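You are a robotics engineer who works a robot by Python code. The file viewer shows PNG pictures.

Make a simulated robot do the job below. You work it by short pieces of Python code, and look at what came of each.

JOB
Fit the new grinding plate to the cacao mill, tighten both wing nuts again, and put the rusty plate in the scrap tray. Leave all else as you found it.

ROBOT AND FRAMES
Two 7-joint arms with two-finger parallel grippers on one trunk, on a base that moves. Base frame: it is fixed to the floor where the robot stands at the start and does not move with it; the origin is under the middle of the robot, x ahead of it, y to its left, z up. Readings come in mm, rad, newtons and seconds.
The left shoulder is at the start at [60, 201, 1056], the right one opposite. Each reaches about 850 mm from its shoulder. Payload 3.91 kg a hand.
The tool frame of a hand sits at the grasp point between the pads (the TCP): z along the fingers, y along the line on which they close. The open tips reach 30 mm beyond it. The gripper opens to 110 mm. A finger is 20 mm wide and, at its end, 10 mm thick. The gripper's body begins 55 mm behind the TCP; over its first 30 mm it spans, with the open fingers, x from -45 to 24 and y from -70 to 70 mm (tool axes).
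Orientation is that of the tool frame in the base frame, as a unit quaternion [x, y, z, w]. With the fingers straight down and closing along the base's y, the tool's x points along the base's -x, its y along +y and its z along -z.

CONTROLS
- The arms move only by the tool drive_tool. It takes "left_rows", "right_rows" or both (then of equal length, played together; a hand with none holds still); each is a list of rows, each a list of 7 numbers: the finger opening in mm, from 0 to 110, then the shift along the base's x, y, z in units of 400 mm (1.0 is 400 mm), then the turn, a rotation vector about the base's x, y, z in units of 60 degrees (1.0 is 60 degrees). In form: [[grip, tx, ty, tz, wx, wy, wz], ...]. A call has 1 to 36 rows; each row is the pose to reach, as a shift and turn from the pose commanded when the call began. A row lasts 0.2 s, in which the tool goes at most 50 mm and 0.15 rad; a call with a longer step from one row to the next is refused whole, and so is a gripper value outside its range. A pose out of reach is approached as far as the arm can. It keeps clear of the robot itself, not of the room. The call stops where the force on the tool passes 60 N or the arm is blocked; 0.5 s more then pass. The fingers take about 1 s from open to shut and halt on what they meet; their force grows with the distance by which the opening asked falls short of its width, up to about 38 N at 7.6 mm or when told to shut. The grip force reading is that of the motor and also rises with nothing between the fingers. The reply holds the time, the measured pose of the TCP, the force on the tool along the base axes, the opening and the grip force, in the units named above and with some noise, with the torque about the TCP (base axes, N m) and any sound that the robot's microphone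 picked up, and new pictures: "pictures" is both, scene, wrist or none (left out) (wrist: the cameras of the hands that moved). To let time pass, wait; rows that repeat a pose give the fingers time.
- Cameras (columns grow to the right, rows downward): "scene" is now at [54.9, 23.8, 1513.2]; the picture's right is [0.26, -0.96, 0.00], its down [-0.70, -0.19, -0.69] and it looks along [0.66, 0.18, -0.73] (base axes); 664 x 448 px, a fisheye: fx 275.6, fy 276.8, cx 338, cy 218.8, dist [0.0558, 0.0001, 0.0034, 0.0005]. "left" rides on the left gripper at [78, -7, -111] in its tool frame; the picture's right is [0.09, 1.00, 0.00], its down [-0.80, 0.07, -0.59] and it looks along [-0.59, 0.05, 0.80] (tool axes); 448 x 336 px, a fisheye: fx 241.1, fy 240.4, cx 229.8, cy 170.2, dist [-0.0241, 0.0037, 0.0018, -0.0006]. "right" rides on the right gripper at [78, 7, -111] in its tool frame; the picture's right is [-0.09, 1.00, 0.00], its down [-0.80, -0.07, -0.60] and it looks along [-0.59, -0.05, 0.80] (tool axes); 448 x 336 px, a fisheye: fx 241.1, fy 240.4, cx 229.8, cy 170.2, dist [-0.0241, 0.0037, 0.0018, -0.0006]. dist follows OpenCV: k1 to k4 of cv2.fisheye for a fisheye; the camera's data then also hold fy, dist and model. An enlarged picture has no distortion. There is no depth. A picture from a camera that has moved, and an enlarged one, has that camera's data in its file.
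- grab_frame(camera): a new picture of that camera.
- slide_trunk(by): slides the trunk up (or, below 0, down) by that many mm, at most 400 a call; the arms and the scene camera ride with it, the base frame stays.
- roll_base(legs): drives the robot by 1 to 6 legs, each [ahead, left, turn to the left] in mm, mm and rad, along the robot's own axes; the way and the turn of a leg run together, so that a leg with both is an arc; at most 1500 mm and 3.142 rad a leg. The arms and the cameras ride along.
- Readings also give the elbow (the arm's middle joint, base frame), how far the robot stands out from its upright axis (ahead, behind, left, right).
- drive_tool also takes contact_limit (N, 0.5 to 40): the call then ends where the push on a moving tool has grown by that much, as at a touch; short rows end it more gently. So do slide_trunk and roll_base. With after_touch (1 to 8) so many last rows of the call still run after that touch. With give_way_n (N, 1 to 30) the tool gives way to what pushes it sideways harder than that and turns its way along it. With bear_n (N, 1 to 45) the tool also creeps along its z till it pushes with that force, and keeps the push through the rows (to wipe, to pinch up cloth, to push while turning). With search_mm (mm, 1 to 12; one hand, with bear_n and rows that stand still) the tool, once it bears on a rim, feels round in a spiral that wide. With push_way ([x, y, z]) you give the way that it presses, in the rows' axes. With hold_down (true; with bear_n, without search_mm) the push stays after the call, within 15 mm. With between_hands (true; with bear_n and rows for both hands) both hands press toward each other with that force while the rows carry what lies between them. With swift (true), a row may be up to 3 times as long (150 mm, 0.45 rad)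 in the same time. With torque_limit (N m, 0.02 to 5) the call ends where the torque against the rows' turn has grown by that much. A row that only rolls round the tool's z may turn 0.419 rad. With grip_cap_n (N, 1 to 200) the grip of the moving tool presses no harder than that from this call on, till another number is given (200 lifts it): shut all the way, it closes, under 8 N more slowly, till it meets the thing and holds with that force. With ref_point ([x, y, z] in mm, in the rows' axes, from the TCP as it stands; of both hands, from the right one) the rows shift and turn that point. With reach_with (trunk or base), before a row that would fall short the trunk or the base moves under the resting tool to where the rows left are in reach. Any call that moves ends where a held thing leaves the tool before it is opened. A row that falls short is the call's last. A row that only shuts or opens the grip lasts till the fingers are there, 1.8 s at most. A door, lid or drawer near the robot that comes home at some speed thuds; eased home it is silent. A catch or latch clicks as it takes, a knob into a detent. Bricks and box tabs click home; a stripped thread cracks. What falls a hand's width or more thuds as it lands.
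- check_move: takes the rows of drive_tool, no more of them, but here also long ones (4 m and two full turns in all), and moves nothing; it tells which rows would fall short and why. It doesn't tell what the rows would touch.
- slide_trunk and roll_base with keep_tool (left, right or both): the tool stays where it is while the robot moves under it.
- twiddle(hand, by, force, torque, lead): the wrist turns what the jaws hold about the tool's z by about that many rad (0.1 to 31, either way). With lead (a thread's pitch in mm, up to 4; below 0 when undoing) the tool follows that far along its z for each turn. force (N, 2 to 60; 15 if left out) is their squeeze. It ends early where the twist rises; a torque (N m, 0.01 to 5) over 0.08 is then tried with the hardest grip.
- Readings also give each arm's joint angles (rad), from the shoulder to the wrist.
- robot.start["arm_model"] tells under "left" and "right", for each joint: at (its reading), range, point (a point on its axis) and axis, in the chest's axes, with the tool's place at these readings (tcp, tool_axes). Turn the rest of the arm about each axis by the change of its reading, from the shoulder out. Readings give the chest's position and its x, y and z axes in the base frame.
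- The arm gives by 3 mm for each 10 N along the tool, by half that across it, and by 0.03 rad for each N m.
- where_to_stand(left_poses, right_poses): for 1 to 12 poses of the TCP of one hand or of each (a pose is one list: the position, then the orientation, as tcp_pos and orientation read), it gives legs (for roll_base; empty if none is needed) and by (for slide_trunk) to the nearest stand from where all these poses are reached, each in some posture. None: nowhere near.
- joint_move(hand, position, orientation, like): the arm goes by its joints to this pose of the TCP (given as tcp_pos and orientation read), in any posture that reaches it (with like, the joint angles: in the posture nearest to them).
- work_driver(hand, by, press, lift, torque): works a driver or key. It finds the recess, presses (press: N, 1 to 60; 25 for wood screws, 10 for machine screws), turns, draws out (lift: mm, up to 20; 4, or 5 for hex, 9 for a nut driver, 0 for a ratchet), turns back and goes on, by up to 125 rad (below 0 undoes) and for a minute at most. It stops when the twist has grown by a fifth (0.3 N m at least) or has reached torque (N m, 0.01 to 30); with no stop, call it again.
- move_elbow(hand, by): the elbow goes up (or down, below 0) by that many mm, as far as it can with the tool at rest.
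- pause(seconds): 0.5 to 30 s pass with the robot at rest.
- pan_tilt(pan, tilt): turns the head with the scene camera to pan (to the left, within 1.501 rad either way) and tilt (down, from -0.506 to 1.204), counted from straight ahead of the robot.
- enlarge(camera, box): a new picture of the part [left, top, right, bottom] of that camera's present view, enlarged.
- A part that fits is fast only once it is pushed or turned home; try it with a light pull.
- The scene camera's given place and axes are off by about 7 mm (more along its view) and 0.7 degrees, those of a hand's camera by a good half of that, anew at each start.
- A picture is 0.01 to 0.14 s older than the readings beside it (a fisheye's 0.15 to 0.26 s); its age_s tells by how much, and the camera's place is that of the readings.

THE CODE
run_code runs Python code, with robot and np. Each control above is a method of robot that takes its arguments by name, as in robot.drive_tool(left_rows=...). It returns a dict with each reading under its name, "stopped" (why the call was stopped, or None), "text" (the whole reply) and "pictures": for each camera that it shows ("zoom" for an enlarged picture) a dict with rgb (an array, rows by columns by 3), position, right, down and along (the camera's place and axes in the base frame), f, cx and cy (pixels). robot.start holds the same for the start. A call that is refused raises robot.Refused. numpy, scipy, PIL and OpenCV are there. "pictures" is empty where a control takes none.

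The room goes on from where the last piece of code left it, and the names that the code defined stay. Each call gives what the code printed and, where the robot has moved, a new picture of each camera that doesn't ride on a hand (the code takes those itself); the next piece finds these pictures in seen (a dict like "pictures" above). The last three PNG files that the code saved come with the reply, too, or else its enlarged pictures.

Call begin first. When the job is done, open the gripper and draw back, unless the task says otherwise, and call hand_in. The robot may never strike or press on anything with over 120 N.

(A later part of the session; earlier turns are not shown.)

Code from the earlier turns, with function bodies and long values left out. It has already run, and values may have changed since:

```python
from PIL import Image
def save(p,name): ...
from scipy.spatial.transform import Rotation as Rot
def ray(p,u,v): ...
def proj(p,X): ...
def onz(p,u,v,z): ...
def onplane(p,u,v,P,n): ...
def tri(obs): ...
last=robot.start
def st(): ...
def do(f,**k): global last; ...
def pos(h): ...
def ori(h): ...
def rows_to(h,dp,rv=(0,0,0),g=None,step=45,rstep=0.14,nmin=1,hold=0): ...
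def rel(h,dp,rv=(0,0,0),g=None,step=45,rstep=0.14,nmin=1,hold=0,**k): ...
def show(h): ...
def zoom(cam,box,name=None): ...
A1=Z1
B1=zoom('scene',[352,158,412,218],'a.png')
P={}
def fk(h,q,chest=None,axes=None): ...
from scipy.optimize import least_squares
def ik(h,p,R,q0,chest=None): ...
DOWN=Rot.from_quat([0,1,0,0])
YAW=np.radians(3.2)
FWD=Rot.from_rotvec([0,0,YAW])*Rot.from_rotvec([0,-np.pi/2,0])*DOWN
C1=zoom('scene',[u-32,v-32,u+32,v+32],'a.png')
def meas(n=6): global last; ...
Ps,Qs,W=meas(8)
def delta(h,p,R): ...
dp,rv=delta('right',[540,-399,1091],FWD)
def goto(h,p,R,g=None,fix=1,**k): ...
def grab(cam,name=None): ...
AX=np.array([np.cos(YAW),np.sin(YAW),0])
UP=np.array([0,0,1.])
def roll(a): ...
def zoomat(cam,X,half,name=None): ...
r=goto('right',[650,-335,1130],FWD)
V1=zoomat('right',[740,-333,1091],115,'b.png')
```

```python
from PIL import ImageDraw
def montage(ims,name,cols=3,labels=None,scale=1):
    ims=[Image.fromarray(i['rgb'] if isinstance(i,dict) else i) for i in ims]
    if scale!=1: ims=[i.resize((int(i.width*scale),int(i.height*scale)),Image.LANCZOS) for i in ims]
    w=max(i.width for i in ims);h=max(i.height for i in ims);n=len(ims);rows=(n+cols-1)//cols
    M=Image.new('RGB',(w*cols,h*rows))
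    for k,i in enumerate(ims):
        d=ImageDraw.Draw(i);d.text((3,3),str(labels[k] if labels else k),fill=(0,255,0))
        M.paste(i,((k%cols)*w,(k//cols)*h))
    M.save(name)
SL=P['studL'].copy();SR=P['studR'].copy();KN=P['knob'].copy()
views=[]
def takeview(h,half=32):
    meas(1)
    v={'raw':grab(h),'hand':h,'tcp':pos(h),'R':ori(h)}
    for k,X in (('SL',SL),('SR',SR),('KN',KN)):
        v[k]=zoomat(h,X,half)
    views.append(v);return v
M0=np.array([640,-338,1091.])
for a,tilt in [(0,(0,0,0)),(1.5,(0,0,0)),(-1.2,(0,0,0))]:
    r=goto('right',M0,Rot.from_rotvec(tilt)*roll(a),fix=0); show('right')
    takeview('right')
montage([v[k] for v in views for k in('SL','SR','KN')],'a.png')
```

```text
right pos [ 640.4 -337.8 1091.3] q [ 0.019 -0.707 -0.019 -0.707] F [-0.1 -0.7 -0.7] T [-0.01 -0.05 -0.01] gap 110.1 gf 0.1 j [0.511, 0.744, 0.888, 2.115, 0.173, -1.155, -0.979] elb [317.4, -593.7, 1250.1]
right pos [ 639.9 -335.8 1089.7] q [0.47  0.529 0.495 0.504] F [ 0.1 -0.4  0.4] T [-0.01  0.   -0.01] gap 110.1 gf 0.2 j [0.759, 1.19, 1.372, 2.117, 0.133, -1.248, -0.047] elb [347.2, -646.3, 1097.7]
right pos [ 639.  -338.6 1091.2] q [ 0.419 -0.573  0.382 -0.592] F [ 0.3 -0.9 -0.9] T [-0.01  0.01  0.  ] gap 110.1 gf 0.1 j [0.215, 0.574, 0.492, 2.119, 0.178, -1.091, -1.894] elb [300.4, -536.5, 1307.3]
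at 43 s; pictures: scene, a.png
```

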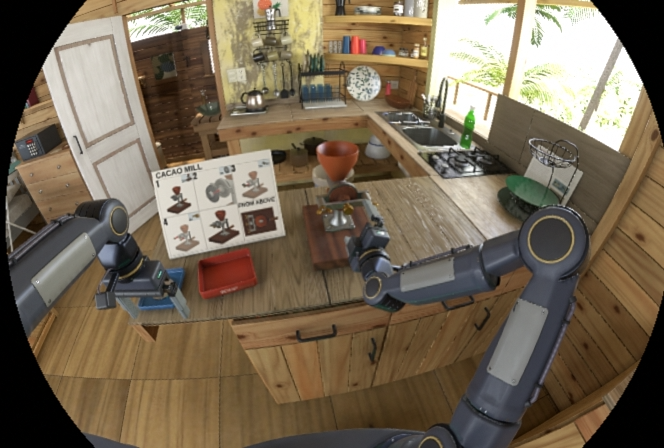

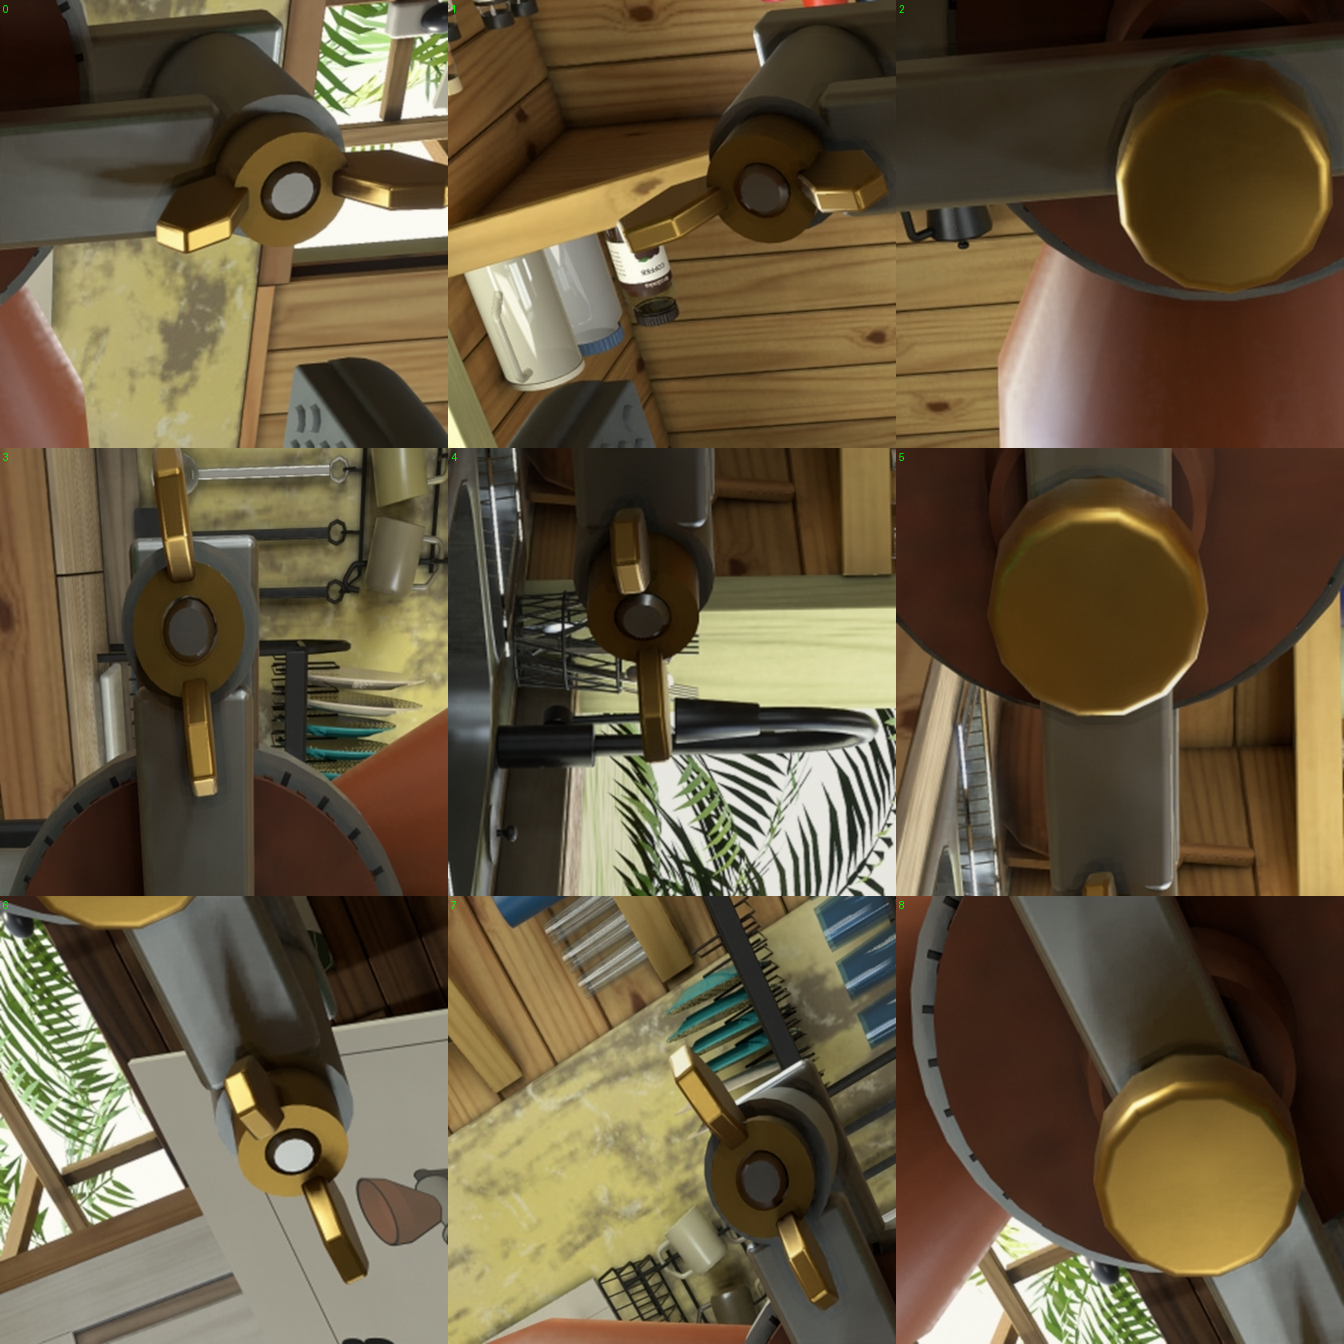

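```python
obs=[]
def addobs(vi,pts):
    for k,uv in pts.items(): obs.append((vi,k,np.array(uv,float)))
addobs(0,{'SL':(291,190),'SR':(317,189),'KN':(326,189)})
addobs(1,{'SL':(190,182),'SR':(195,166),'KN':(202,164)})
addobs(2,{'SL':(293,259),'SR':(318,285),'KN':(299,284)})
for p_,a,tilt in [([630,-390,1120],0,(0,0,0.5)),([630,-310,1150],0,(0,0.5,0)),([590,-338,1091],2.8,(0,0,0))]:
    r=goto('right',p_,Rot.from_rotvec(tilt)*roll(a),fix=0); show('right')
    takeview('right')
montage([v[k] for v in views[3:] for k in('SL','SR','KN')],'a.png')
```

```text
right pos [ 629.1 -390.8 1121.4] q [ 0.191 -0.681 -0.192 -0.68 ] F [-0.4 -0.2  0.5] T [0.02 0.01 0.01] gap 110.1 gf 0.0 j [1.154, 0.824, 1.344, 2.0, -0.611, -0.281, -0.581] elb [222.7, -691.7, 1194.5]
right pos [ 629.6 -308.2 1150.2] q [ 0.014 -0.861 -0.024 -0.507] F [0.5 0.3 0.4] T [0.   0.   0.02] gap 110.1 gf 0.1 j [-0.127, 0.304, 0.342, 1.852, 1.491, -0.56, -1.642] elb [221.1, -500.5, 1364.7]
right pos [ 591.4 -340.  1089.5] q [0.695 0.14  0.697 0.105] F [ 0.5 -0.1  0.2] T [ 0.02 -0.01  0.01] gap 110.1 gf 0.1 j [0.733, 0.927, 1.223, 2.281, 0.185, -1.316, 1.534] elb [322.1, -640.5, 1187.6]
at 54 s; pictures: scene, a.png
```

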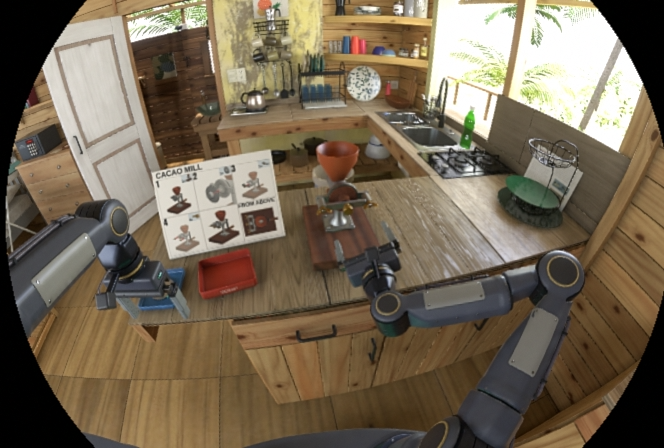

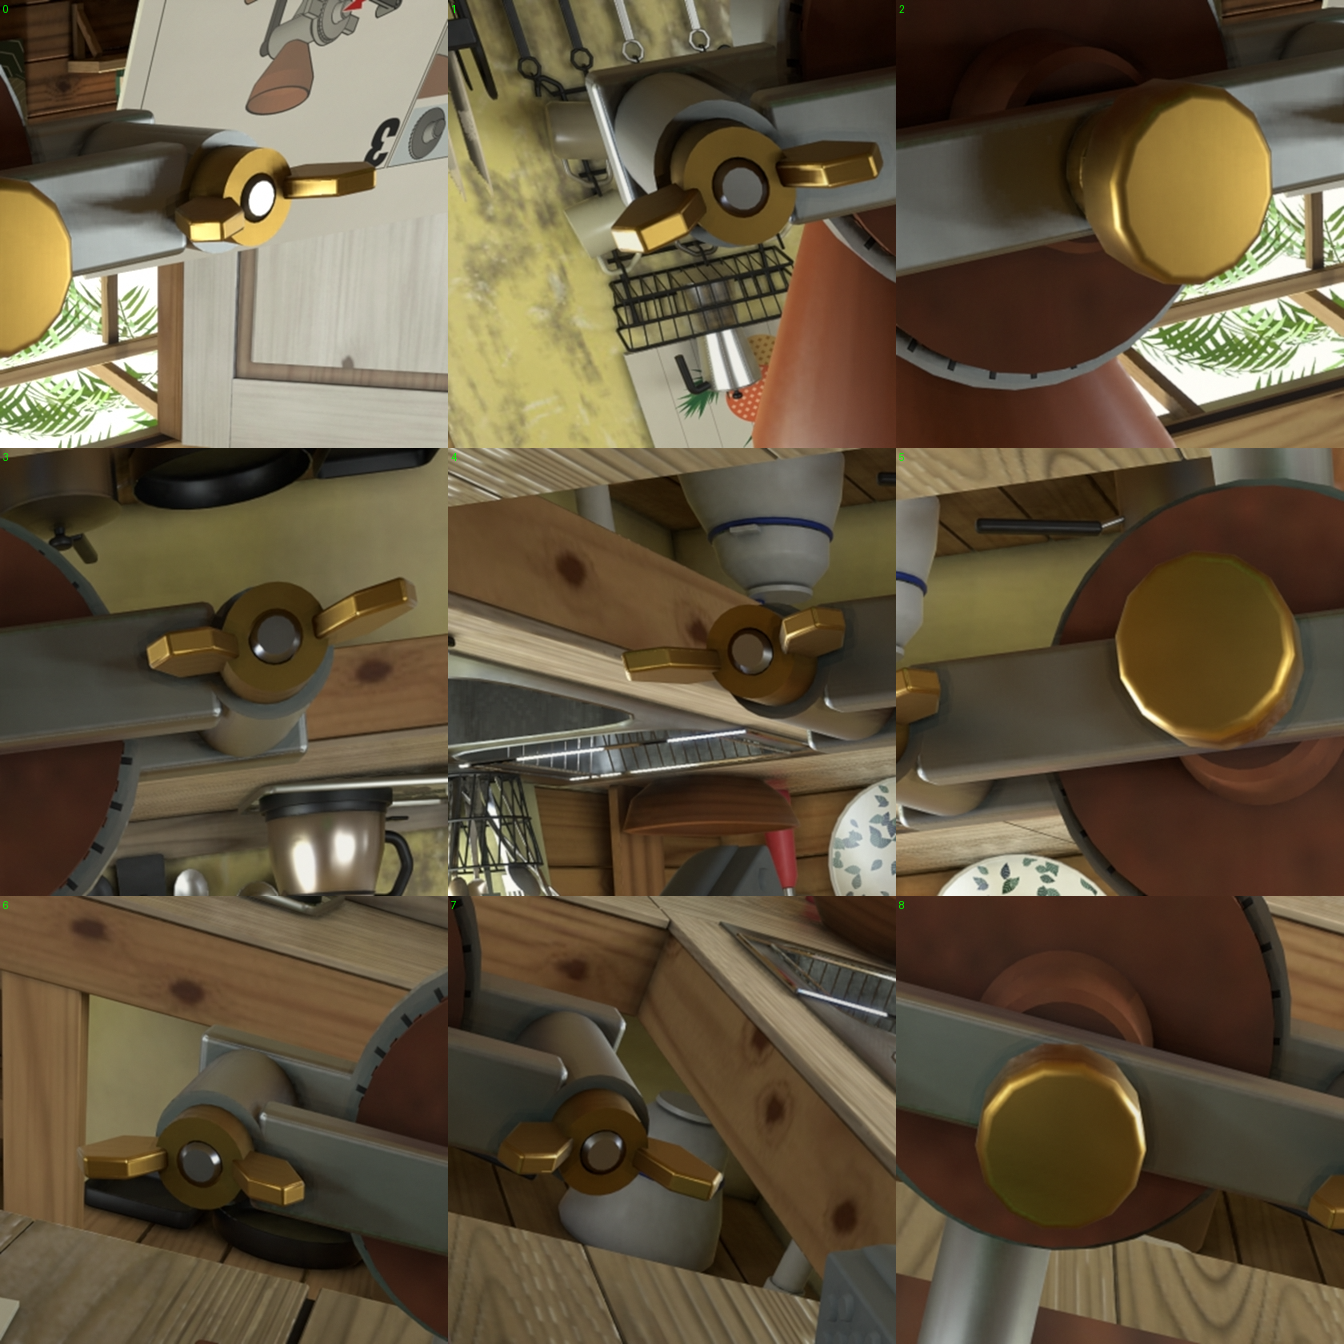

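```python
addobs(3,{'SL':(260,199),'SR':(741-448,187),'KN':(1197-896,182)})
addobs(4,{'SL':(276,635-448),'SR':(750-448,651-448),'KN':(1203-896,645-448)})
addobs(5,{'SL':(200,1163-896),'SR':(603-448,1152-896),'KN':(1062-896,1147-896)})
CAL={'left':np.zeros(6),'right':np.zeros(6),'scene':np.zeros(6)}
def cor(p,cam,c=None):
    c=CAL[cam] if c is None else c
    B=np.array([p['right'],p['down'],p['along']]).T
    U,_,Vt=np.linalg.svd(B);B=U@Vt
    B2=B@Rot.from_rotvec(c[3:]).as_matrix()
    q=dict(p);q['position']=np.array(p['position'])+B@c[:3]
    q['right'],q['down'],q['along']=B2.T
    return q
names=['SL','SR','KN']
def res(x):
    out=[]
    for vi,k,uv in obs:
        v=views[vi]
        if v['hand']!='right': continue
        X=x[6+3*names.index(k):9+3*names.index(k)]
        out+=list(proj(cor(v[k],'right',x[:6]),X)-uv)
    return np.r_[out,x[:3]/4*1.5,x[3:6]/0.008*1.5]
s=least_squares(res,np.r_[np.zeros(6),SL,SR,KN],x_scale=np.r_[[1]*3,[.005]*3,[1]*9])
print(s.x[:6],s.x[6:].reshape(3,3)); print(s.fun[:-6].reshape(-1,6).round(1))
print(np.sqrt(np.diag(np.linalg.inv(s.jac.T@s.jac)))*2)
print(views[0]['SL']['f'])
```

```text
[-2.119 -1.022  6.001  0.001  0.001  0.003] [[ 730.452 -259.874 1085.224]
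 [ 741.598 -388.126 1085.509]
 [ 720.423 -325.311 1085.261]]
[[-6.   4.6 -8.2  1.9 -5.   2.4]
 [ 0.5 -5.9 -0.6 -2.7  0.2 -2.4]
 [ 2.6 -0.7 -0.9 -0.6  7.8  1. ]
 [ 1.1 -2.3  4.2 -3.2 -1.3  3.3]
 [-0.1  0.6  1.3  1.5  2.6  1.2]
 [ 1.8  2.7 -1.3 -2.   2.   0.6]]
[0.913 0.832 1.087 0.004 0.006 0.008 0.724 0.332 0.661 0.709 0.295 0.527 0.665 0.135 0.151]
1369.4
at 54 s; pictures: none, as the robot has not moved
```

```python
sviews=[{'hand':'scene','SL':A1,'SR':A1,'KN':A1},{'hand':'scene','SL':B1,'SR':B1,'KN':B1},{'hand':'scene','SL':C1,'SR':C1,'KN':C1}]
n0=len(views); views+=sviews
addobs(n0,{'SL':(166,408),'SR':(548,375),'KN':(380,416)})
addobs(n0+1,{'SL':(167,340),'SR':(563,302),'KN':(396,336)})
addobs(n0+2,{'SL':(129,388),'SR':(548,336),'KN':(354,395)})
def bundle(views,obs,X0,sig=1.5):
    names=list(X0.keys()); cams=['left','right','scene']; nv=len(views)
    def unpack(x): return {c:x[6*i:6*i+6] for i,c in enumerate(cams)},x[18:18+6*nv].reshape(nv,6),x[18+6*nv:].reshape(-1,3)
    def f(x):
        C,N,X=unpack(x); out=[]
        for vi,k,uv in obs:
            v=views[vi]; p=cor(v[k],v['hand'],C[v['hand']])
            o=v.get('tcp',p['position'])
            Xk=X[names.index(k)]
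            Xk=Rot.from_rotvec(N[vi,3:]).apply(Xk-o)+o+N[vi,:3]
            out+=list((proj(p,Xk)-uv)/sig)
        pr=[C['left'][:3]/4,C['left'][3:]/.007,C['right'][:3]/4,C['right'][3:]/.007,C['scene'][:3]/7,C['scene'][3:]/.012,(N[:,:3]/0.6).ravel(),(N[:,3:]/0.0025).ravel()]
        return np.r_[out,np.concatenate(pr)]
    x0=np.r_[np.zeros(18+6*nv),np.concatenate([X0[k] for k in names])]
    s=least_squares(f,x0,x_scale='jac')
    C,N,X=unpack(s.x); cov=np.linalg.inv(s.jac.T@s.jac); sd=np.sqrt(np.diag(cov))
    return C,N,dict(zip(names,X)),s,sd
C,N,X,s,sd=bundle(views,obs,{'SL':SL,'SR':SR,'KN':KN})
print(C);print(X);print(N*[1,1,1,1e3,1e3,1e3]);print(s.fun[:2*len(obs)].reshape(-1,6).round(1));print(sd[:18],sd[-9:],2*s.cost)
d=X['SR']-X['SL'];print(np.linalg.norm(d),np.degrees(np.arctan2(d[0],-d[1])))
```

```text
{'left': array([0., 0., 0., 0., 0., 0.]), 'right': array([-0.235,  1.939,  0.662,  0.005, -0.007,  0.002]), 'scene': array([-0.217,  1.982,  4.084, -0.007, -0.009, -0.01 ])}
{'SL': array([ 730.578, -258.042, 1085.405]), 'SR': array([ 741.31 , -389.647, 1085.251]), 'KN': array([ 719.623, -325.23 , 1085.256])}
[[ 0.143  1.006  0.059 -1.756 -0.136  1.92 ]
 [ 0.401 -0.67   0.155 -0.301 -0.198 -1.017]
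 [ 0.171  0.191  0.307  1.719  0.475  1.793]
 [-0.374 -0.257 -0.627 -1.46   0.088 -1.04 ]
 [-0.194 -0.599 -0.098 -0.802  0.486 -0.994]
 [-0.137  0.328  0.171  1.028 -0.304  0.425]
 [ 0.003 -0.023  0.044  0.242 -0.279 -0.771]
 [ 0.02   0.043  0.03  -0.515 -0.448  0.671]
 [-0.038 -0.02  -0.04   0.094  0.523 -0.55 ]]
[[-0.3  0.6 -0.9 -0.2  0.4 -0.3]
 [ 0.1 -0.8  0.   0.2 -0.2  0.3]
 [-0.6 -0.5 -1.8 -0.3  2.1  0.5]
 [ 0.4 -1.1  1.3 -1.7 -1.5  2.7]
 [-0.2  0.2  0.2  0.1  0.4 -0.3]
 [ 0.2  0.4 -0.2 -0.4  0.2  0.1]
 [ 0.3  0.  -0.1 -1.  -0.2  1. ]
 [-0.  -0.3 -0.1  0.3  0.2  0.1]
 [-0.2  0.6 -0.2  0.4  0.4 -1.1]]
[4.    4.    4.    0.007 0.007 0.007 0.886 1.114 1.635 0.004 0.004 0.005 4.499 5.138 4.881 0.007 0.006 0.005] [1.185 0.57  0.512 1.142 0.505 0.456 1.108 0.337 0.329] 47.412798820170394
132.04200815766438 4.66203517099783
at 54 s; pictures: none, as the robot has not moved
```

```python
CAL.update(C); NV=N
SL,SR,KN=X['SL'],X['SR'],X['KN']
YAW=np.radians(4.66)
AX=np.array([np.cos(YAW),np.sin(YAW),0]); LF=np.array([-np.sin(YAW),np.cos(YAW),0])
FWD=Rot.from_rotvec([0,0,YAW])*Rot.from_rotvec([0,-np.pi/2,0])*DOWN
O=(SL+SR)/2; MB=np.array([AX,LF,UP]).T
def m2w(a,l=0,u=0): return O+MB@np.array([a,l,u],float)
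def w2m(X): return MB.T@(np.array(X)-O)
def cv(vi,k):
    v=views[vi];p=cor(v[k],v['hand']);o=v.get('tcp',p['position'])
    Ri=Rot.from_rotvec(NV[vi,3:]).inv()
    q=dict(p);q['position']=Ri.apply(p['position']-o-NV[vi,:3])+o
    for a in('right','down','along'): q[a]=Ri.apply(p[a])
    return q
def T(k,l):
    X,e=tri([(cv(vi,k),u,v) for vi,u,v in l]);return w2m(X),e
print('L inner',T('SL',[(0,190,240),(1,204,341),(3,206,230),(4,154,210),(5,294,297)]))
print('L outer',T('SL',[(2,354,378),(3,372,175),(4,409,143),(5,87,267)]))
print('R outer',T('SR',[(0,182,237),(1,208,305),(2,234,163),(3,178,239),(4,181,218),(5,266,290)]))
print('R inner',T('SR',[(0,390,199),(1,183,132),(2,376,404),(3,427,158),(4,344,190),(5,73,269)]))
def circ(a,l,u,r,n=48): return [m2w(a,l+r*np.cos(t),u+r*np.sin(t)) for t in np.linspace(0,2*np.pi,n+1)]
def overlay(p,curves,scale=1):
    im=Image.fromarray(p['rgb'])
    if scale!=1: im=im.resize((int(im.width*scale),int(im.height*scale)),Image.LANCZOS)
    d=ImageDraw.Draw(im)
    for c,col in curves:
        uv=[tuple((proj(p,x)+0.5)*scale-0.5) for x in c]
        if len(uv)==1: u,v=uv[0]; d.line([u-4,v,u+4,v],fill=col);d.line([u,v-4,u,v+4],fill=col)
        else: d.line(uv,fill=col,width=1)
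    return np.array(im)
cs=[]
for l in(66,-66): cs+=[(circ(0,l,0,8),'red'),(circ(10,l,0,8),'lime'),(circ(10,l,0,9.5),'cyan'),(circ(50,l,0,9.5),'magenta')]
cs+=[(circ(-16,0,0,14),'red'),(circ(-4,0,0,14),'lime')]
montage([overlay(cv(vi,k),cs) for vi in(0,3,5) for k in('SL','SR','KN')],'a.png')
```

```text
L inner (array([-9.997, 46.952,  2.256]), [2.5, 0.9, 0.9, 1.4, 0.2])
L outer (array([-9.698, 84.762, -1.778]), [0.3, 0.1, 0.4, 0.3])
R outer (array([ -9.197, -85.419,   1.876]), [0.7, 0.4, 0.3, 0.6, 0.4, 0.3])
R inner (array([-15.04 , -49.382,  -1.458]), [1.9, 0.6, 2.2, 1.6, 4.2, 1.6])
at 54 s; pictures: a.png
```

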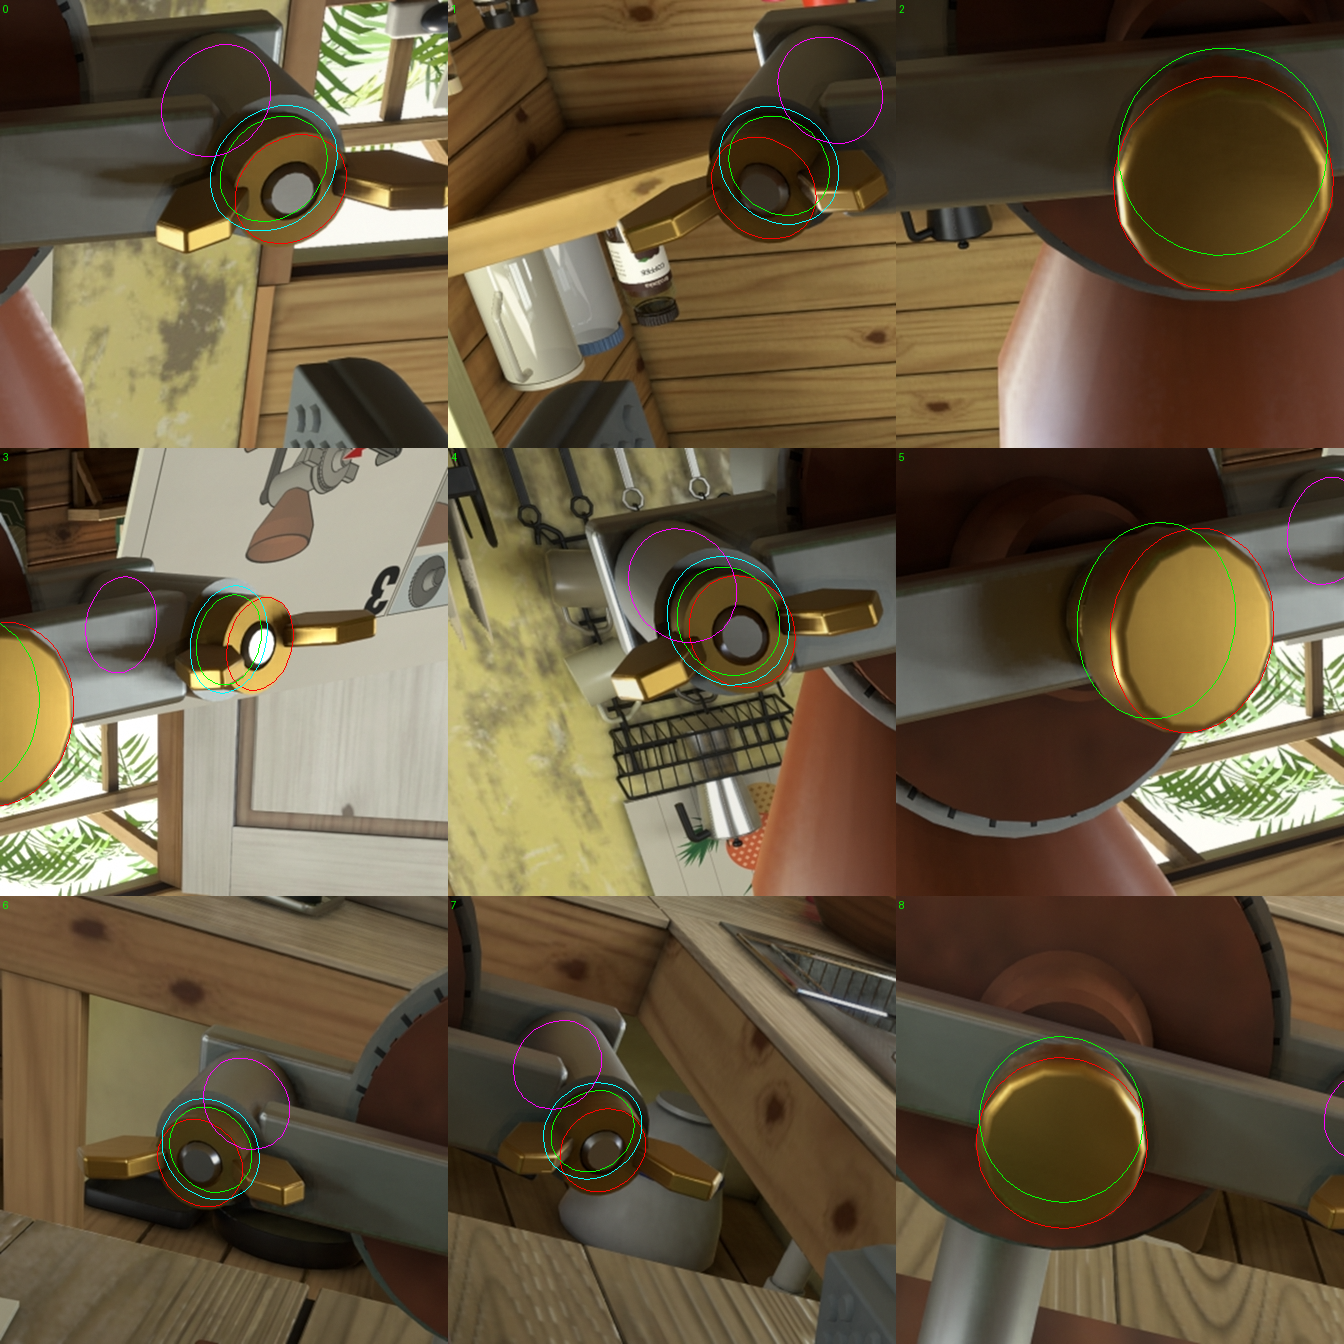

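```python
CMD={}
def sync(h): CMD[h]=[pos(h),ori(h)]
def mv(h,p=None,R=None,g=None,step=45,rstep=0.14,nmin=1,hold=1,**k):
    p0,R0=CMD[h]
    p=p0 if p is None else np.array(p,float); R=R0 if R is None else R
    r=rel(h,p-p0,(R*R0.inv()).as_rotvec(),g=g,step=step,rstep=rstep,nmin=nmin,hold=hold,**k)
    if r.get('stopped'): sync(h)
    else: CMD[h]=[p,R]
    return r
def ms(h,tag=''):
    r=last;p,R=CMD[h]
    print(tag,h[0],'m',w2m(pos(h)).round(1),'err',(MB.T@(pos(h)-p)).round(1),(MB.T@(ori(h)*R.inv()).as_rotvec()*1e3).round(0),'F',(MB.T@np.array(r[h+'_wrist_force'])).round(1),'T',(MB.T@np.array(r[h+'_wrist_torque'])).round(2),'gap',r[h+'_finger_gap'],'gf',r[h+'_grasp_force'],'j7',r[h+'_joint angles'][6])
sync('right');sync('left')
mv('right',m2w(-110,0,0),roll(1.5));ms('right')
mv('right',m2w(-90,0,0),g=0,hold=5);ms('right')
mv('right',m2w(-70,0,0));ms('right')
mv('right',m2w(-60,0,0));ms('right')
r=mv('right',m2w(-42,0,0),step=1,contact_limit=2.5);ms('right');print(r['text'])
zoomat('scene',m2w(-10),30,'a.png');grab('right','b.png');
```

```text
r m [-109.4    0.5    0.3] err [0.6 0.5 0.3] [5. 5. 3.] F [-0.4 -0.3  0.4] T [-0.02 -0.01 -0.05] gap 110.1 gf 0.0 j7 0.648
 r m [-89.8   0.3  -1.8] err [ 0.2  0.3 -1.8] [5. 7. 2.] F [-0.3 -0.2  0.3] T [0.   0.01 0.01] gap 0.0 gf 29.6 j7 0.632
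 r m [-71.2   0.9   0.3] err [-1.2  0.9  0.3] [3. 3. 3.] F [0.8 0.3 0.5] T [-0.02  0.   -0.02] gap 0.0 gf 29.0 j7 0.618
 r m [-59.9   0.7  -1.4] err [ 0.1  0.7 -1.4] [5. 5. 3.] F [-1.5  0.4 -0.1] T [0.   0.03 0.02] gap 0.0 gf 28.8 j7 0.613
STOPPED: stopped in row 16 (right hand): the force on the tool changed by as much as was asked; the commanded pose now lies on the row's line, as far along as the tool got
 r m [-45.8  -0.1  -0.1] err [0. 0. 0.] [0. 0. 0.] F [-0.2  0.1 -0.2] T [ 0.04  0.01 -0.03] gap 0.0 gf 29.3 j7 0.604
t: 63.2
left_tcp_pos: [426.0, 103.2, 1114.9]
left_orientation: [0.0, 1.0, -0.001, -0.001]
left_wrist_force: [-0.5, 1.5, -0.1]
left_wrist_torque: [0.01, -0.03, -0.04]
left_finger_gap: 110.2
left_grasp_force: 0.1
left_joint angles: [0.019, -0.009, 0.005, 1.758, -0.354, 1.4, 0.047]
left_elbow: [117.1, 118.4, 1372.2]
right_tcp_pos: [690.3, -327.7, 1085.2]
right_orientation: [0.462, 0.537, 0.504, 0.495]
right_wrist_force: [-0.2, 0.1, -0.2]
right_wrist_torque: [0.04, 0.01, -0.03]
right_finger_gap: 0.0
right_grasp_force: 29.3
right_joint angles: [0.379, 0.771, 0.726, 1.939, 0.133, -1.025, 0.604]
right_elbow: [340.5, -565.4, 1255.1]
right joints allow a turn about the tool's z of: [4.014, -6.283]
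trunk travel left (down, up): [-500.0, 90.0]
robot x, y, heading: [64.8, -201.5, 0.007]
stands out: [660.0, 287.0, 379.0, 444.0]
chest position: [61.5, -199.9, 1055.1]
chest axes: [[1.0, 0.0014, -0.0017], [-0.0014, 1.0, -0.0001], [0.0016, 0.0001, 1.0]]
head pan, tilt: [-0.15, 0.648]
stopped in row 16 (right hand): the force on the tool changed by as much as was asked; the commanded pose now lies on the row's line, as far along as the tool got
at 63 s; pictures: scene, a.png, b.png
```

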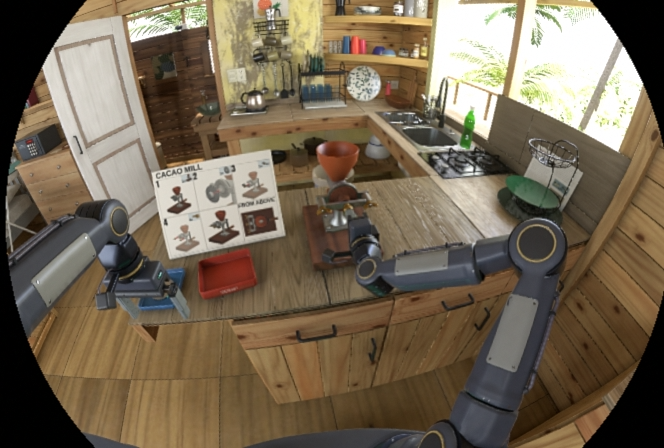

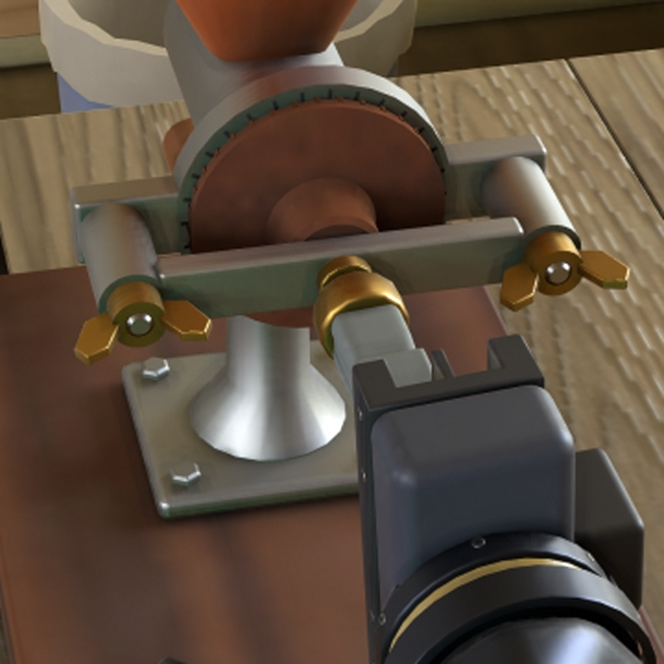

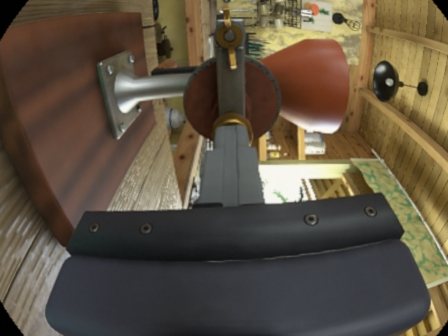

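```python
KF={'left':1,'right':1}
def upd(h,kmin=0.2):
    K=max(kmin,1/(KF[h]+1)); KF[h]+=1
    p,R=CMD[h]
    CMD[h]=[p+K*(pos(h)-p),Rot.from_rotvec(K*(ori(h)*R.inv()).as_rotvec())*R]
def sync(h): CMD[h]=[pos(h),ori(h)]; KF[h]=1
def fm(h,p=None,R=None,**k):
    r=mv(h,p,R,**k)
    if not r.get('stopped'): upd(h)
    return r
W0=-0.097
fm('right',m2w(-70,0,0),roll(W0+np.pi/2));ms('right')
fm('right',m2w(-70,-30,0),roll(W0+np.pi/2),g=50);ms('right')
fm('right',m2w(-70,-66,0),roll(W0+np.pi/2));ms('right')
fm('right',m2w(-60,-66,0),roll(W0+np.pi/2));ms('right')
fm('right',m2w(-50,-66,0),roll(W0+np.pi/2));ms('right')
fm('right',m2w(-35,-66,0),roll(W0+np.pi/2),step=5,contact_limit=4);ms('right')
fm('right',m2w(-23,-66,0),roll(W0+np.pi/2),step=3,contact_limit=4);ms('right')
def nutc(l,a=0): return [(circ(a+.5,l,0,8.3),'red'),(circ(a+11,l,0,8.3),'lime')]
def toolc(h,g=None,z=30):
    p,R=pos(h),ori(h); g=last[h+'_finger_gap'] if g is None else g
    return [([p+R.apply([x,s*g/2,zz]) for x,zz in[(-10,0),(-10,z),(10,z),(10,0)]],'cyan') for s in(1,-1)]
z=zoomat('right',m2w(0,-66),55)
zs=zoomat('scene',m2w(0,-50),28)
montage([overlay(cor(z,'right'),nutc(-66)+toolc('right'),1.5),overlay(cor(zs,'scene'),nutc(-66)+toolc('right'))],'a.png',cols=2)
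```

```text
r m [-71.   -0.6   0.6] err [-0.5 -0.3  0.3] [-1.  1.  1.] F [-1.5  0.3  0.1] T [-0.03 -0.02  0.01] gap 0.0 gf 29.9 j7 0.602
 r m [-69.8 -28.5   2.1] err [0.1 1.  1.4] [0. 3. 1.] F [0.1 0.4 0.4] T [ 0.    0.04 -0.04] gap 50.3 gf 0.1 j7 0.649
 r m [-70.4 -65.   -0.1] err [-0.3  0.8 -0.1] [0. 4. 1.] F [0.1 0.9 0.5] T [-0.   -0.01  0.02] gap 50.3 gf 0.2 j7 0.723
 r m [-60.3 -65.9  -0.6] err [-0.2  0.1 -0.5] [0. 4. 1.] F [ 0.   0.2 -0.1] T [-0.   -0.03  0.01] gap 50.3 gf 0.1 j7 0.714
 r m [-50.7 -64.6  -0.8] err [-0.5  1.2 -0.7] [ 5. -6.  2.] F [-0.7 -0.9 -0.7] T [-0.   -0.01  0.02] gap 50.3 gf 0.0 j7 0.714
 r m [-34.9 -65.6  -1.5] err [ 0.1  0.3 -1.2] [ 5. -6.  2.] F [ 0.3  0.2 -0.6] T [ 0.02 -0.01  0.01] gap 50.3 gf 0.0 j7 0.705
 r m [-23.6 -66.2  -0.2] err [-0.5 -0.1 -0.2] [ 1. -3. -1.] F [-0.5  0.1  0.6] T [-0.02  0.01  0.  ] gap 50.3 gf 0.1 j7 0.691
at 70 s; pictures: scene, a.png
```

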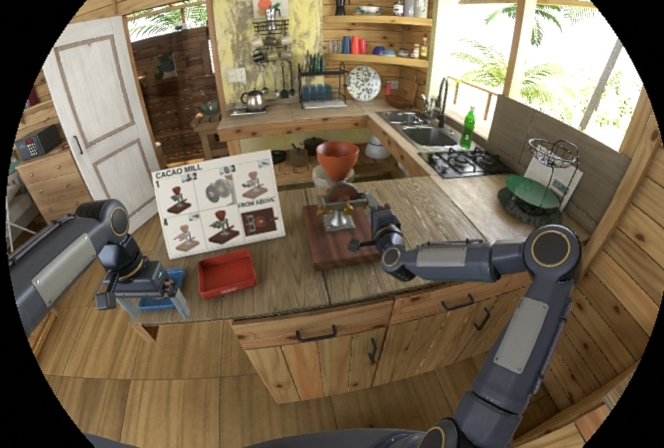

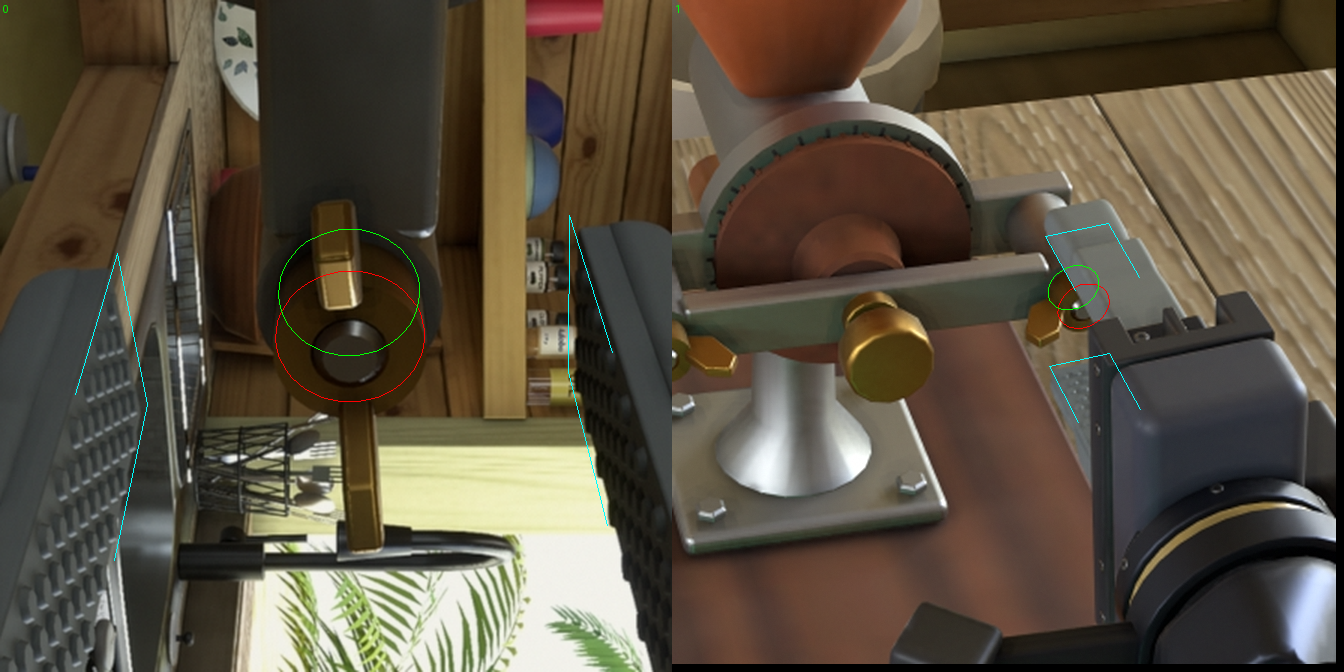

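```python
r=mv('right',g=24,hold=2);ms('right')
r=mv('right',g=0,hold=5);ms('right')
def wait(h,t=1.0,tag='wait'):
    do(robot.pause,seconds=t);ms(h,tag)
wait('right')
G0=zoomat('right',m2w(0,-66),40,'a.png')
```

```text
r m [-23.4 -66.1  -0.1] err [-0.3 -0.  -0.1] [ 1. -3. -1.] F [0.2 0.1 0. ] T [-0.01  0.   -0.01] gap 24.6 gf 0.1 j7 0.689
 r m [-23.3 -65.9  -0.1] err [-0.2  0.1 -0.1] [ 3. -3. -3.] F [-0.5  0.7  0.2] T [-0.02  0.02 -0.01] gap 16.0 gf 37.7 j7 0.689
wait r m [-23.3 -65.9  -0.1] err [-0.2  0.1 -0.1] [ 3. -3. -3.] F [ 0.   0.4 -0.6] T [-0.02  0.    0.02] gap 16.0 gf 38.0 j7 0.689
at 74 s; pictures: scene, a.png
```

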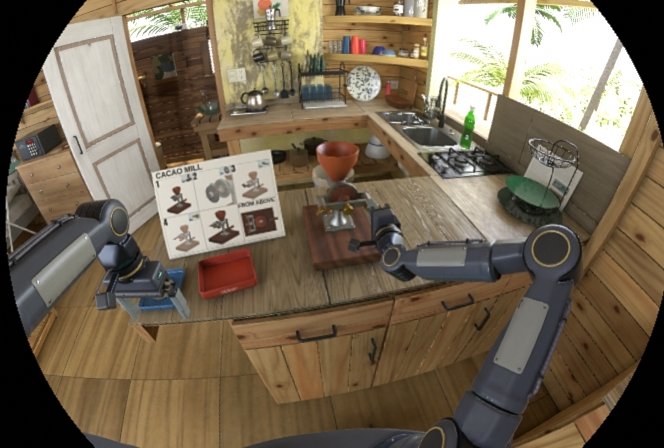

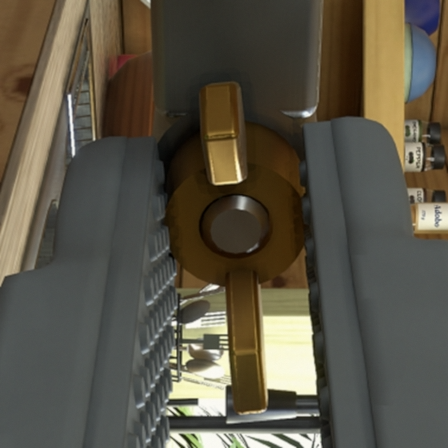

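```python
a=W0+np.pi/2
for i in range(6):
    a-=0.08
    r=mv('right',R=roll(a),hold=2);ms('right',f'{a:.2f}')
    if r['stopped'] or abs(r['right_wrist_torque'][0])>1.2: break
G=zoomat('right',m2w(0,-66),40,'a.png')
```

```text
1.39 r m [-23.3 -65.9  -0.1] err [-0.2  0.1 -0.1] [ 2. -2. -2.] F [-0.3 -0.8  0.3] T [ 0.03  0.05 -0.03] gap 16.0 gf 38.0 j7 0.632
1.31 r m [-23.3 -65.9  -0. ] err [-0.2  0.1  0. ] [ 0. -0. -5.] F [ 2.6 -2.  -0.7] T [ 0.04  0.11 -0.01] gap 16.0 gf 38.5 j7 0.576
1.23 r m [-23.3 -65.9  -0. ] err [-0.2  0.1  0. ] [-2.  1. -1.] F [ 1.2  1.8 -0.3] T [ 0.03  0.14 -0.08] gap 16.0 gf 38.0 j7 0.52
1.15 r m [-23.3 -65.9  -0. ] err [-0.2  0.1  0. ] [ 7.  1. -1.] F [0.1 2.6 1.4] T [0.06 0.08 0.01] gap 16.0 gf 38.1 j7 0.468
1.07 r m [-23.4 -65.8   0.1] err [-0.2  0.3  0.1] [-1.  2. -4.] F [-0.7 -0.   0.8] T [0.05 0.07 0.  ] gap 16.0 gf 37.7 j7 0.405
0.99 r m [-23.4 -65.8   0.1] err [-0.2  0.3  0.1] [-3. -0. -1.] F [ 0.7  1.2 -0.2] T [-0.    0.08 -0.07] gap 16.0 gf 38.3 j7 0.347
at 78 s; pictures: scene, a.png
```

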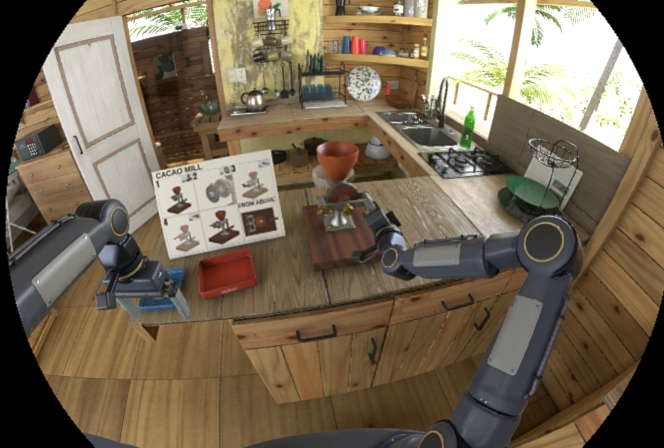

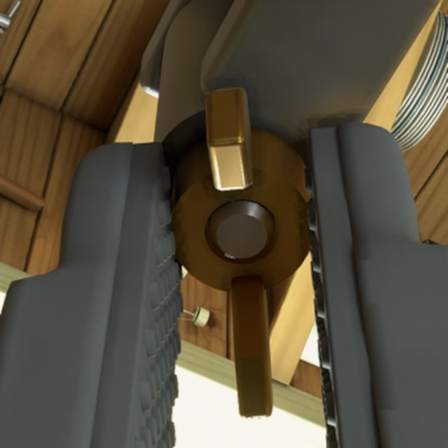

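```python
print(proj(grab('right'),m2w(0,-66)))
aend=W0-np.pi/2
for aa in np.linspace(a,aend,8)[1:]:
    r=mv('right',R=roll(aa),hold=3,rstep=0.13);ms('right',f'{aa:.2f}')
    if r['stopped'] or np.linalg.norm(r['right_wrist_force'])>15: break
a=aa
G=zoomat('right',m2w(0,-66),40,'a.png')
```

```text
[229.991 143.973]
0.61 r m [-23.5 -65.7   0.1] err [-0.3  0.4  0.1] [ 2. -2. -5.] F [ 2.1 -0.2  1. ] T [ 0.01  0.06 -0.04] gap 16.0 gf 37.7 j7 0.065
0.23 r m [-23.5 -65.7   0.2] err [-0.3  0.4  0.2] [ 1.  1. -3.] F [ 0.1 -1.7 -0.3] T [-0.02 -0.01 -0.01] gap 16.0 gf 38.2 j7 -0.223
-0.15 r m [-23.2 -66.    0.7] err [-0.1  0.   0.7] [-6. -4.  1.] F [3.3 0.7 2.1] T [ 0.04 -0.    0.02] gap 16.0 gf 37.9 j7 -0.539
-0.53 r m [-23.3 -66.    0.8] err [-0.2  0.   0.8] [-1. -1.  2.] F [-0.4  2.8 -0.2] T [-0.01  0.   -0.02] gap 16.0 gf 37.8 j7 -0.834
-0.91 r m [-23.4 -65.9   0.8] err [-0.3  0.2  0.8] [-4.  2.  3.] F [-0.6  1.9 -0.4] T [-0.01  0.05  0.04] gap 16.0 gf 37.7 j7 -1.138
-1.29 r m [-23.5 -65.9   0.7] err [-0.4  0.2  0.7] [-2.  6.  4.] F [ 0.6  2.2 -0.4] T [0.04 0.12 0.04] gap 16.0 gf 37.5 j7 -1.436
-1.67 r m [-23.6 -65.9   0.6] err [-0.5  0.2  0.6] [-0.  3.  4.] F [0.3 2.2 0.1] T [ 0.04 -0.05  0.03] gap 16.0 gf 38.0 j7 -1.733
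at 88 s; pictures: scene, a.png
```

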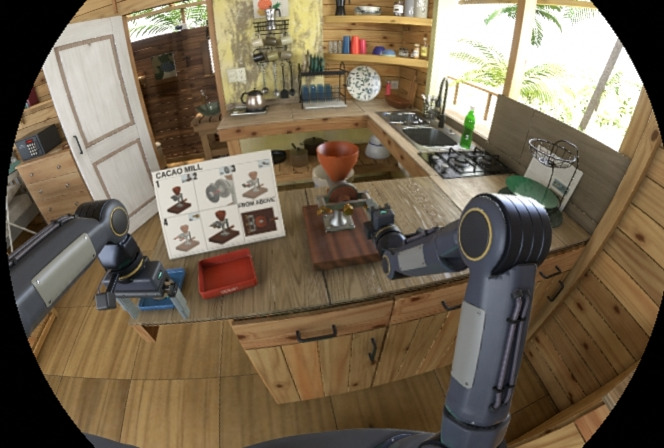

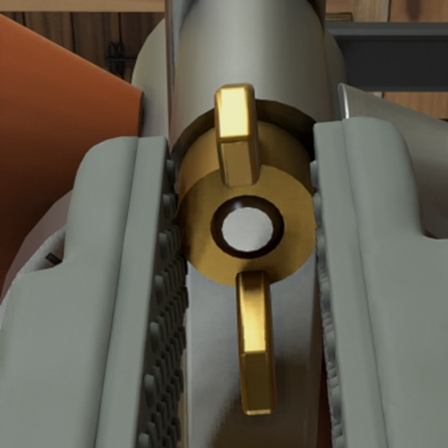

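```python
NB=[190,104,270,184]
def hz(h='right',box=NB,name=None):
    z=zoom(h,box,name); z['tcp']=pos(h);z['R']=ori(h);z['hand']=h; return z
def Fm(h): return MB.T@np.array(last[h+'_wrist_force'])
def Tm(h): return MB.T@np.array(last[h+'_wrist_torque'])
def rollto(h,a0,a1,p1=None,rstep=0.3,hold=2,**k):
    # roll about AX from a0 to a1 (any size), with optional straight shift
    p0,R0=CMD[h]; p1=p0 if p1 is None else np.array(p1)
    r=rel(h,p1-p0,AX*(a1-a0),rstep=rstep,hold=hold,**k)
    if r.get('stopped'): sync(h)
    else: CMD[h]=[p1,Rot.from_rotvec(AX*(a1-a0))*R0]
    return r
def pulltest(h,d=1.8):
    p0=CMD[h][0].copy()
    do(robot.pause,seconds=0.8);f0=Fm(h)[0];x0=w2m(pos(h))[0]
    mv(h,p0-AX*d,hold=3);do(robot.pause,seconds=0.8);f1=Fm(h)[0];x1=w2m(pos(h))[0]
    print('   pull: F',round(f0,1),'->',round(f1,1),' a',round(x0,1),'->',round(x1,1))
    return p0,f0,f1
p0,f0,f1=pulltest('right'); ms('right')
mv('right',p0,hold=2); ms('right')
```

```text
pull: F 0.8 -> 5.3  a -23.6 -> -23.6
 r m [-23.6 -65.9   0.6] err [1.3 0.2 0.6] [-1.  4.  5.] F [5.3 0.7 1.2] T [-0.05 -0.04  0.02] gap 16.0 gf 37.6 j7 -1.733
 r m [-23.6 -65.9   0.6] err [-0.5  0.2  0.6] [-1.  4.  5.] F [0.9 2.2 0.2] T [-0.02 -0.04  0.01] gap 16.0 gf 38.3 j7 -1.731
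at 91 s; pictures: scene
```

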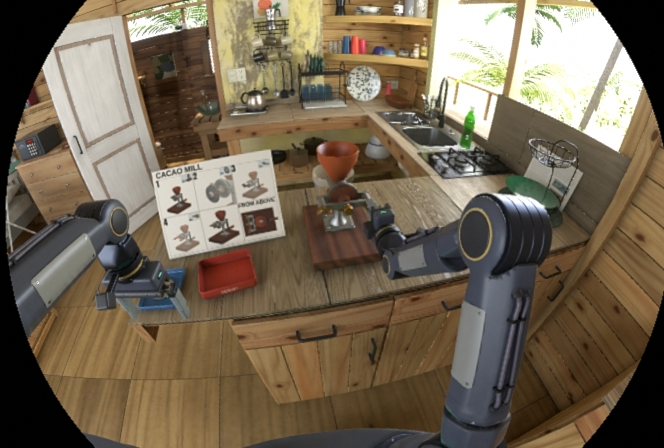

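```python
HI,LO=W0+np.pi/2,W0-np.pi/2
PITCH=1.0
log=[]
def undo_stroke(h,l):
    a_now=w2m(CMD[h][0])[0]
    mv(h,g=54,hold=2)
    if last[h+'_finger_gap']<50: mv(h,hold=3)
    r=rollto(h,LO,HI,rstep=0.35,hold=2)
    if r['stopped']: return 'stop'
    mv(h,g=24,hold=1); mv(h,g=0,hold=4); ms(h,'grip')
    z=hz(h); log.append(z)
    if not 14<last[h+'_finger_gap']<18.5 or np.linalg.norm(Fm(h))>12: return 'badgrip'
    r=rollto(h,HI,LO,CMD[h][0]-AX*PITCH/2,rstep=0.25,hold=3); ms(h,'turned')
    if r['stopped']: return 'stop'
    p0,f0,f1=pulltest(h)
    if f1-f0<2.5: return 'free?'
    mv(h,p0+AX*np.clip(f0*0.3,-0.5,0.5)*0.7,hold=1)
    return 'ok'
turns=1
for i in range(3):
    s_=undo_stroke('right',-66);turns+=1;print(turns,s_)
    if s_!='ok':break
montage(log[-3:]+[hz()],'a.png',cols=2)
```

```text
grip r m [-23.  -66.4   0.7] err [ 0.1 -0.4  0.7] [ 1. -0. -5.] F [ 0.8 -1.1  1.7] T [-0.01 -0.03  0.01] gap 15.7 gf 38.0 j7 0.684
turned r m [-23.5 -64.3  -0.1] err [ 0.1  1.8 -0.1] [-9.  4.  1.] F [-1.4  2.4  1.4] T [0.05 0.14 0.07] gap 15.7 gf 38.2 j7 -1.745
   pull: F -2.0 -> 4.3  a -23.5 -> -23.6
2 ok
grip r m [-24.7 -66.5  -0. ] err [-0.8 -0.4  0. ] [ 3. -0. -3.] F [ 0.2 -0.3  0.6] T [0.02 0.01 0.02] gap 15.8 gf 38.2 j7 0.707
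turned r m [-23.9 -64.4  -0.7] err [ 0.6  1.6 -0.7] [-2.  5. -0.] F [-2.   1.5  0.7] T [0.03 0.08 0.02] gap 15.8 gf 38.0 j7 -1.745
   pull: F -2.1 -> 3.7  a -23.9 -> -23.9
3 ok
grip r m [-25.3 -65.9   0.2] err [-0.5  0.1  0.2] [ 5.  3. -5.] F [0.2 0.1 1.2] T [-0.02 -0.05 -0.01] gap 15.9 gf 38.2 j7 0.703
turned r m [-25.9 -66.2   0.3] err [-0.6 -0.1  0.3] [-2.  3.  2.] F [-1.  -1.7  0.4] T [ 0.01  0.1  -0.02] gap 15.5 gf 37.6 j7 -1.73
   pull: F -1.3 -> 5.1  a -25.9 -> -25.9
4 ok
at 129 s; pictures: scene, a.png
```

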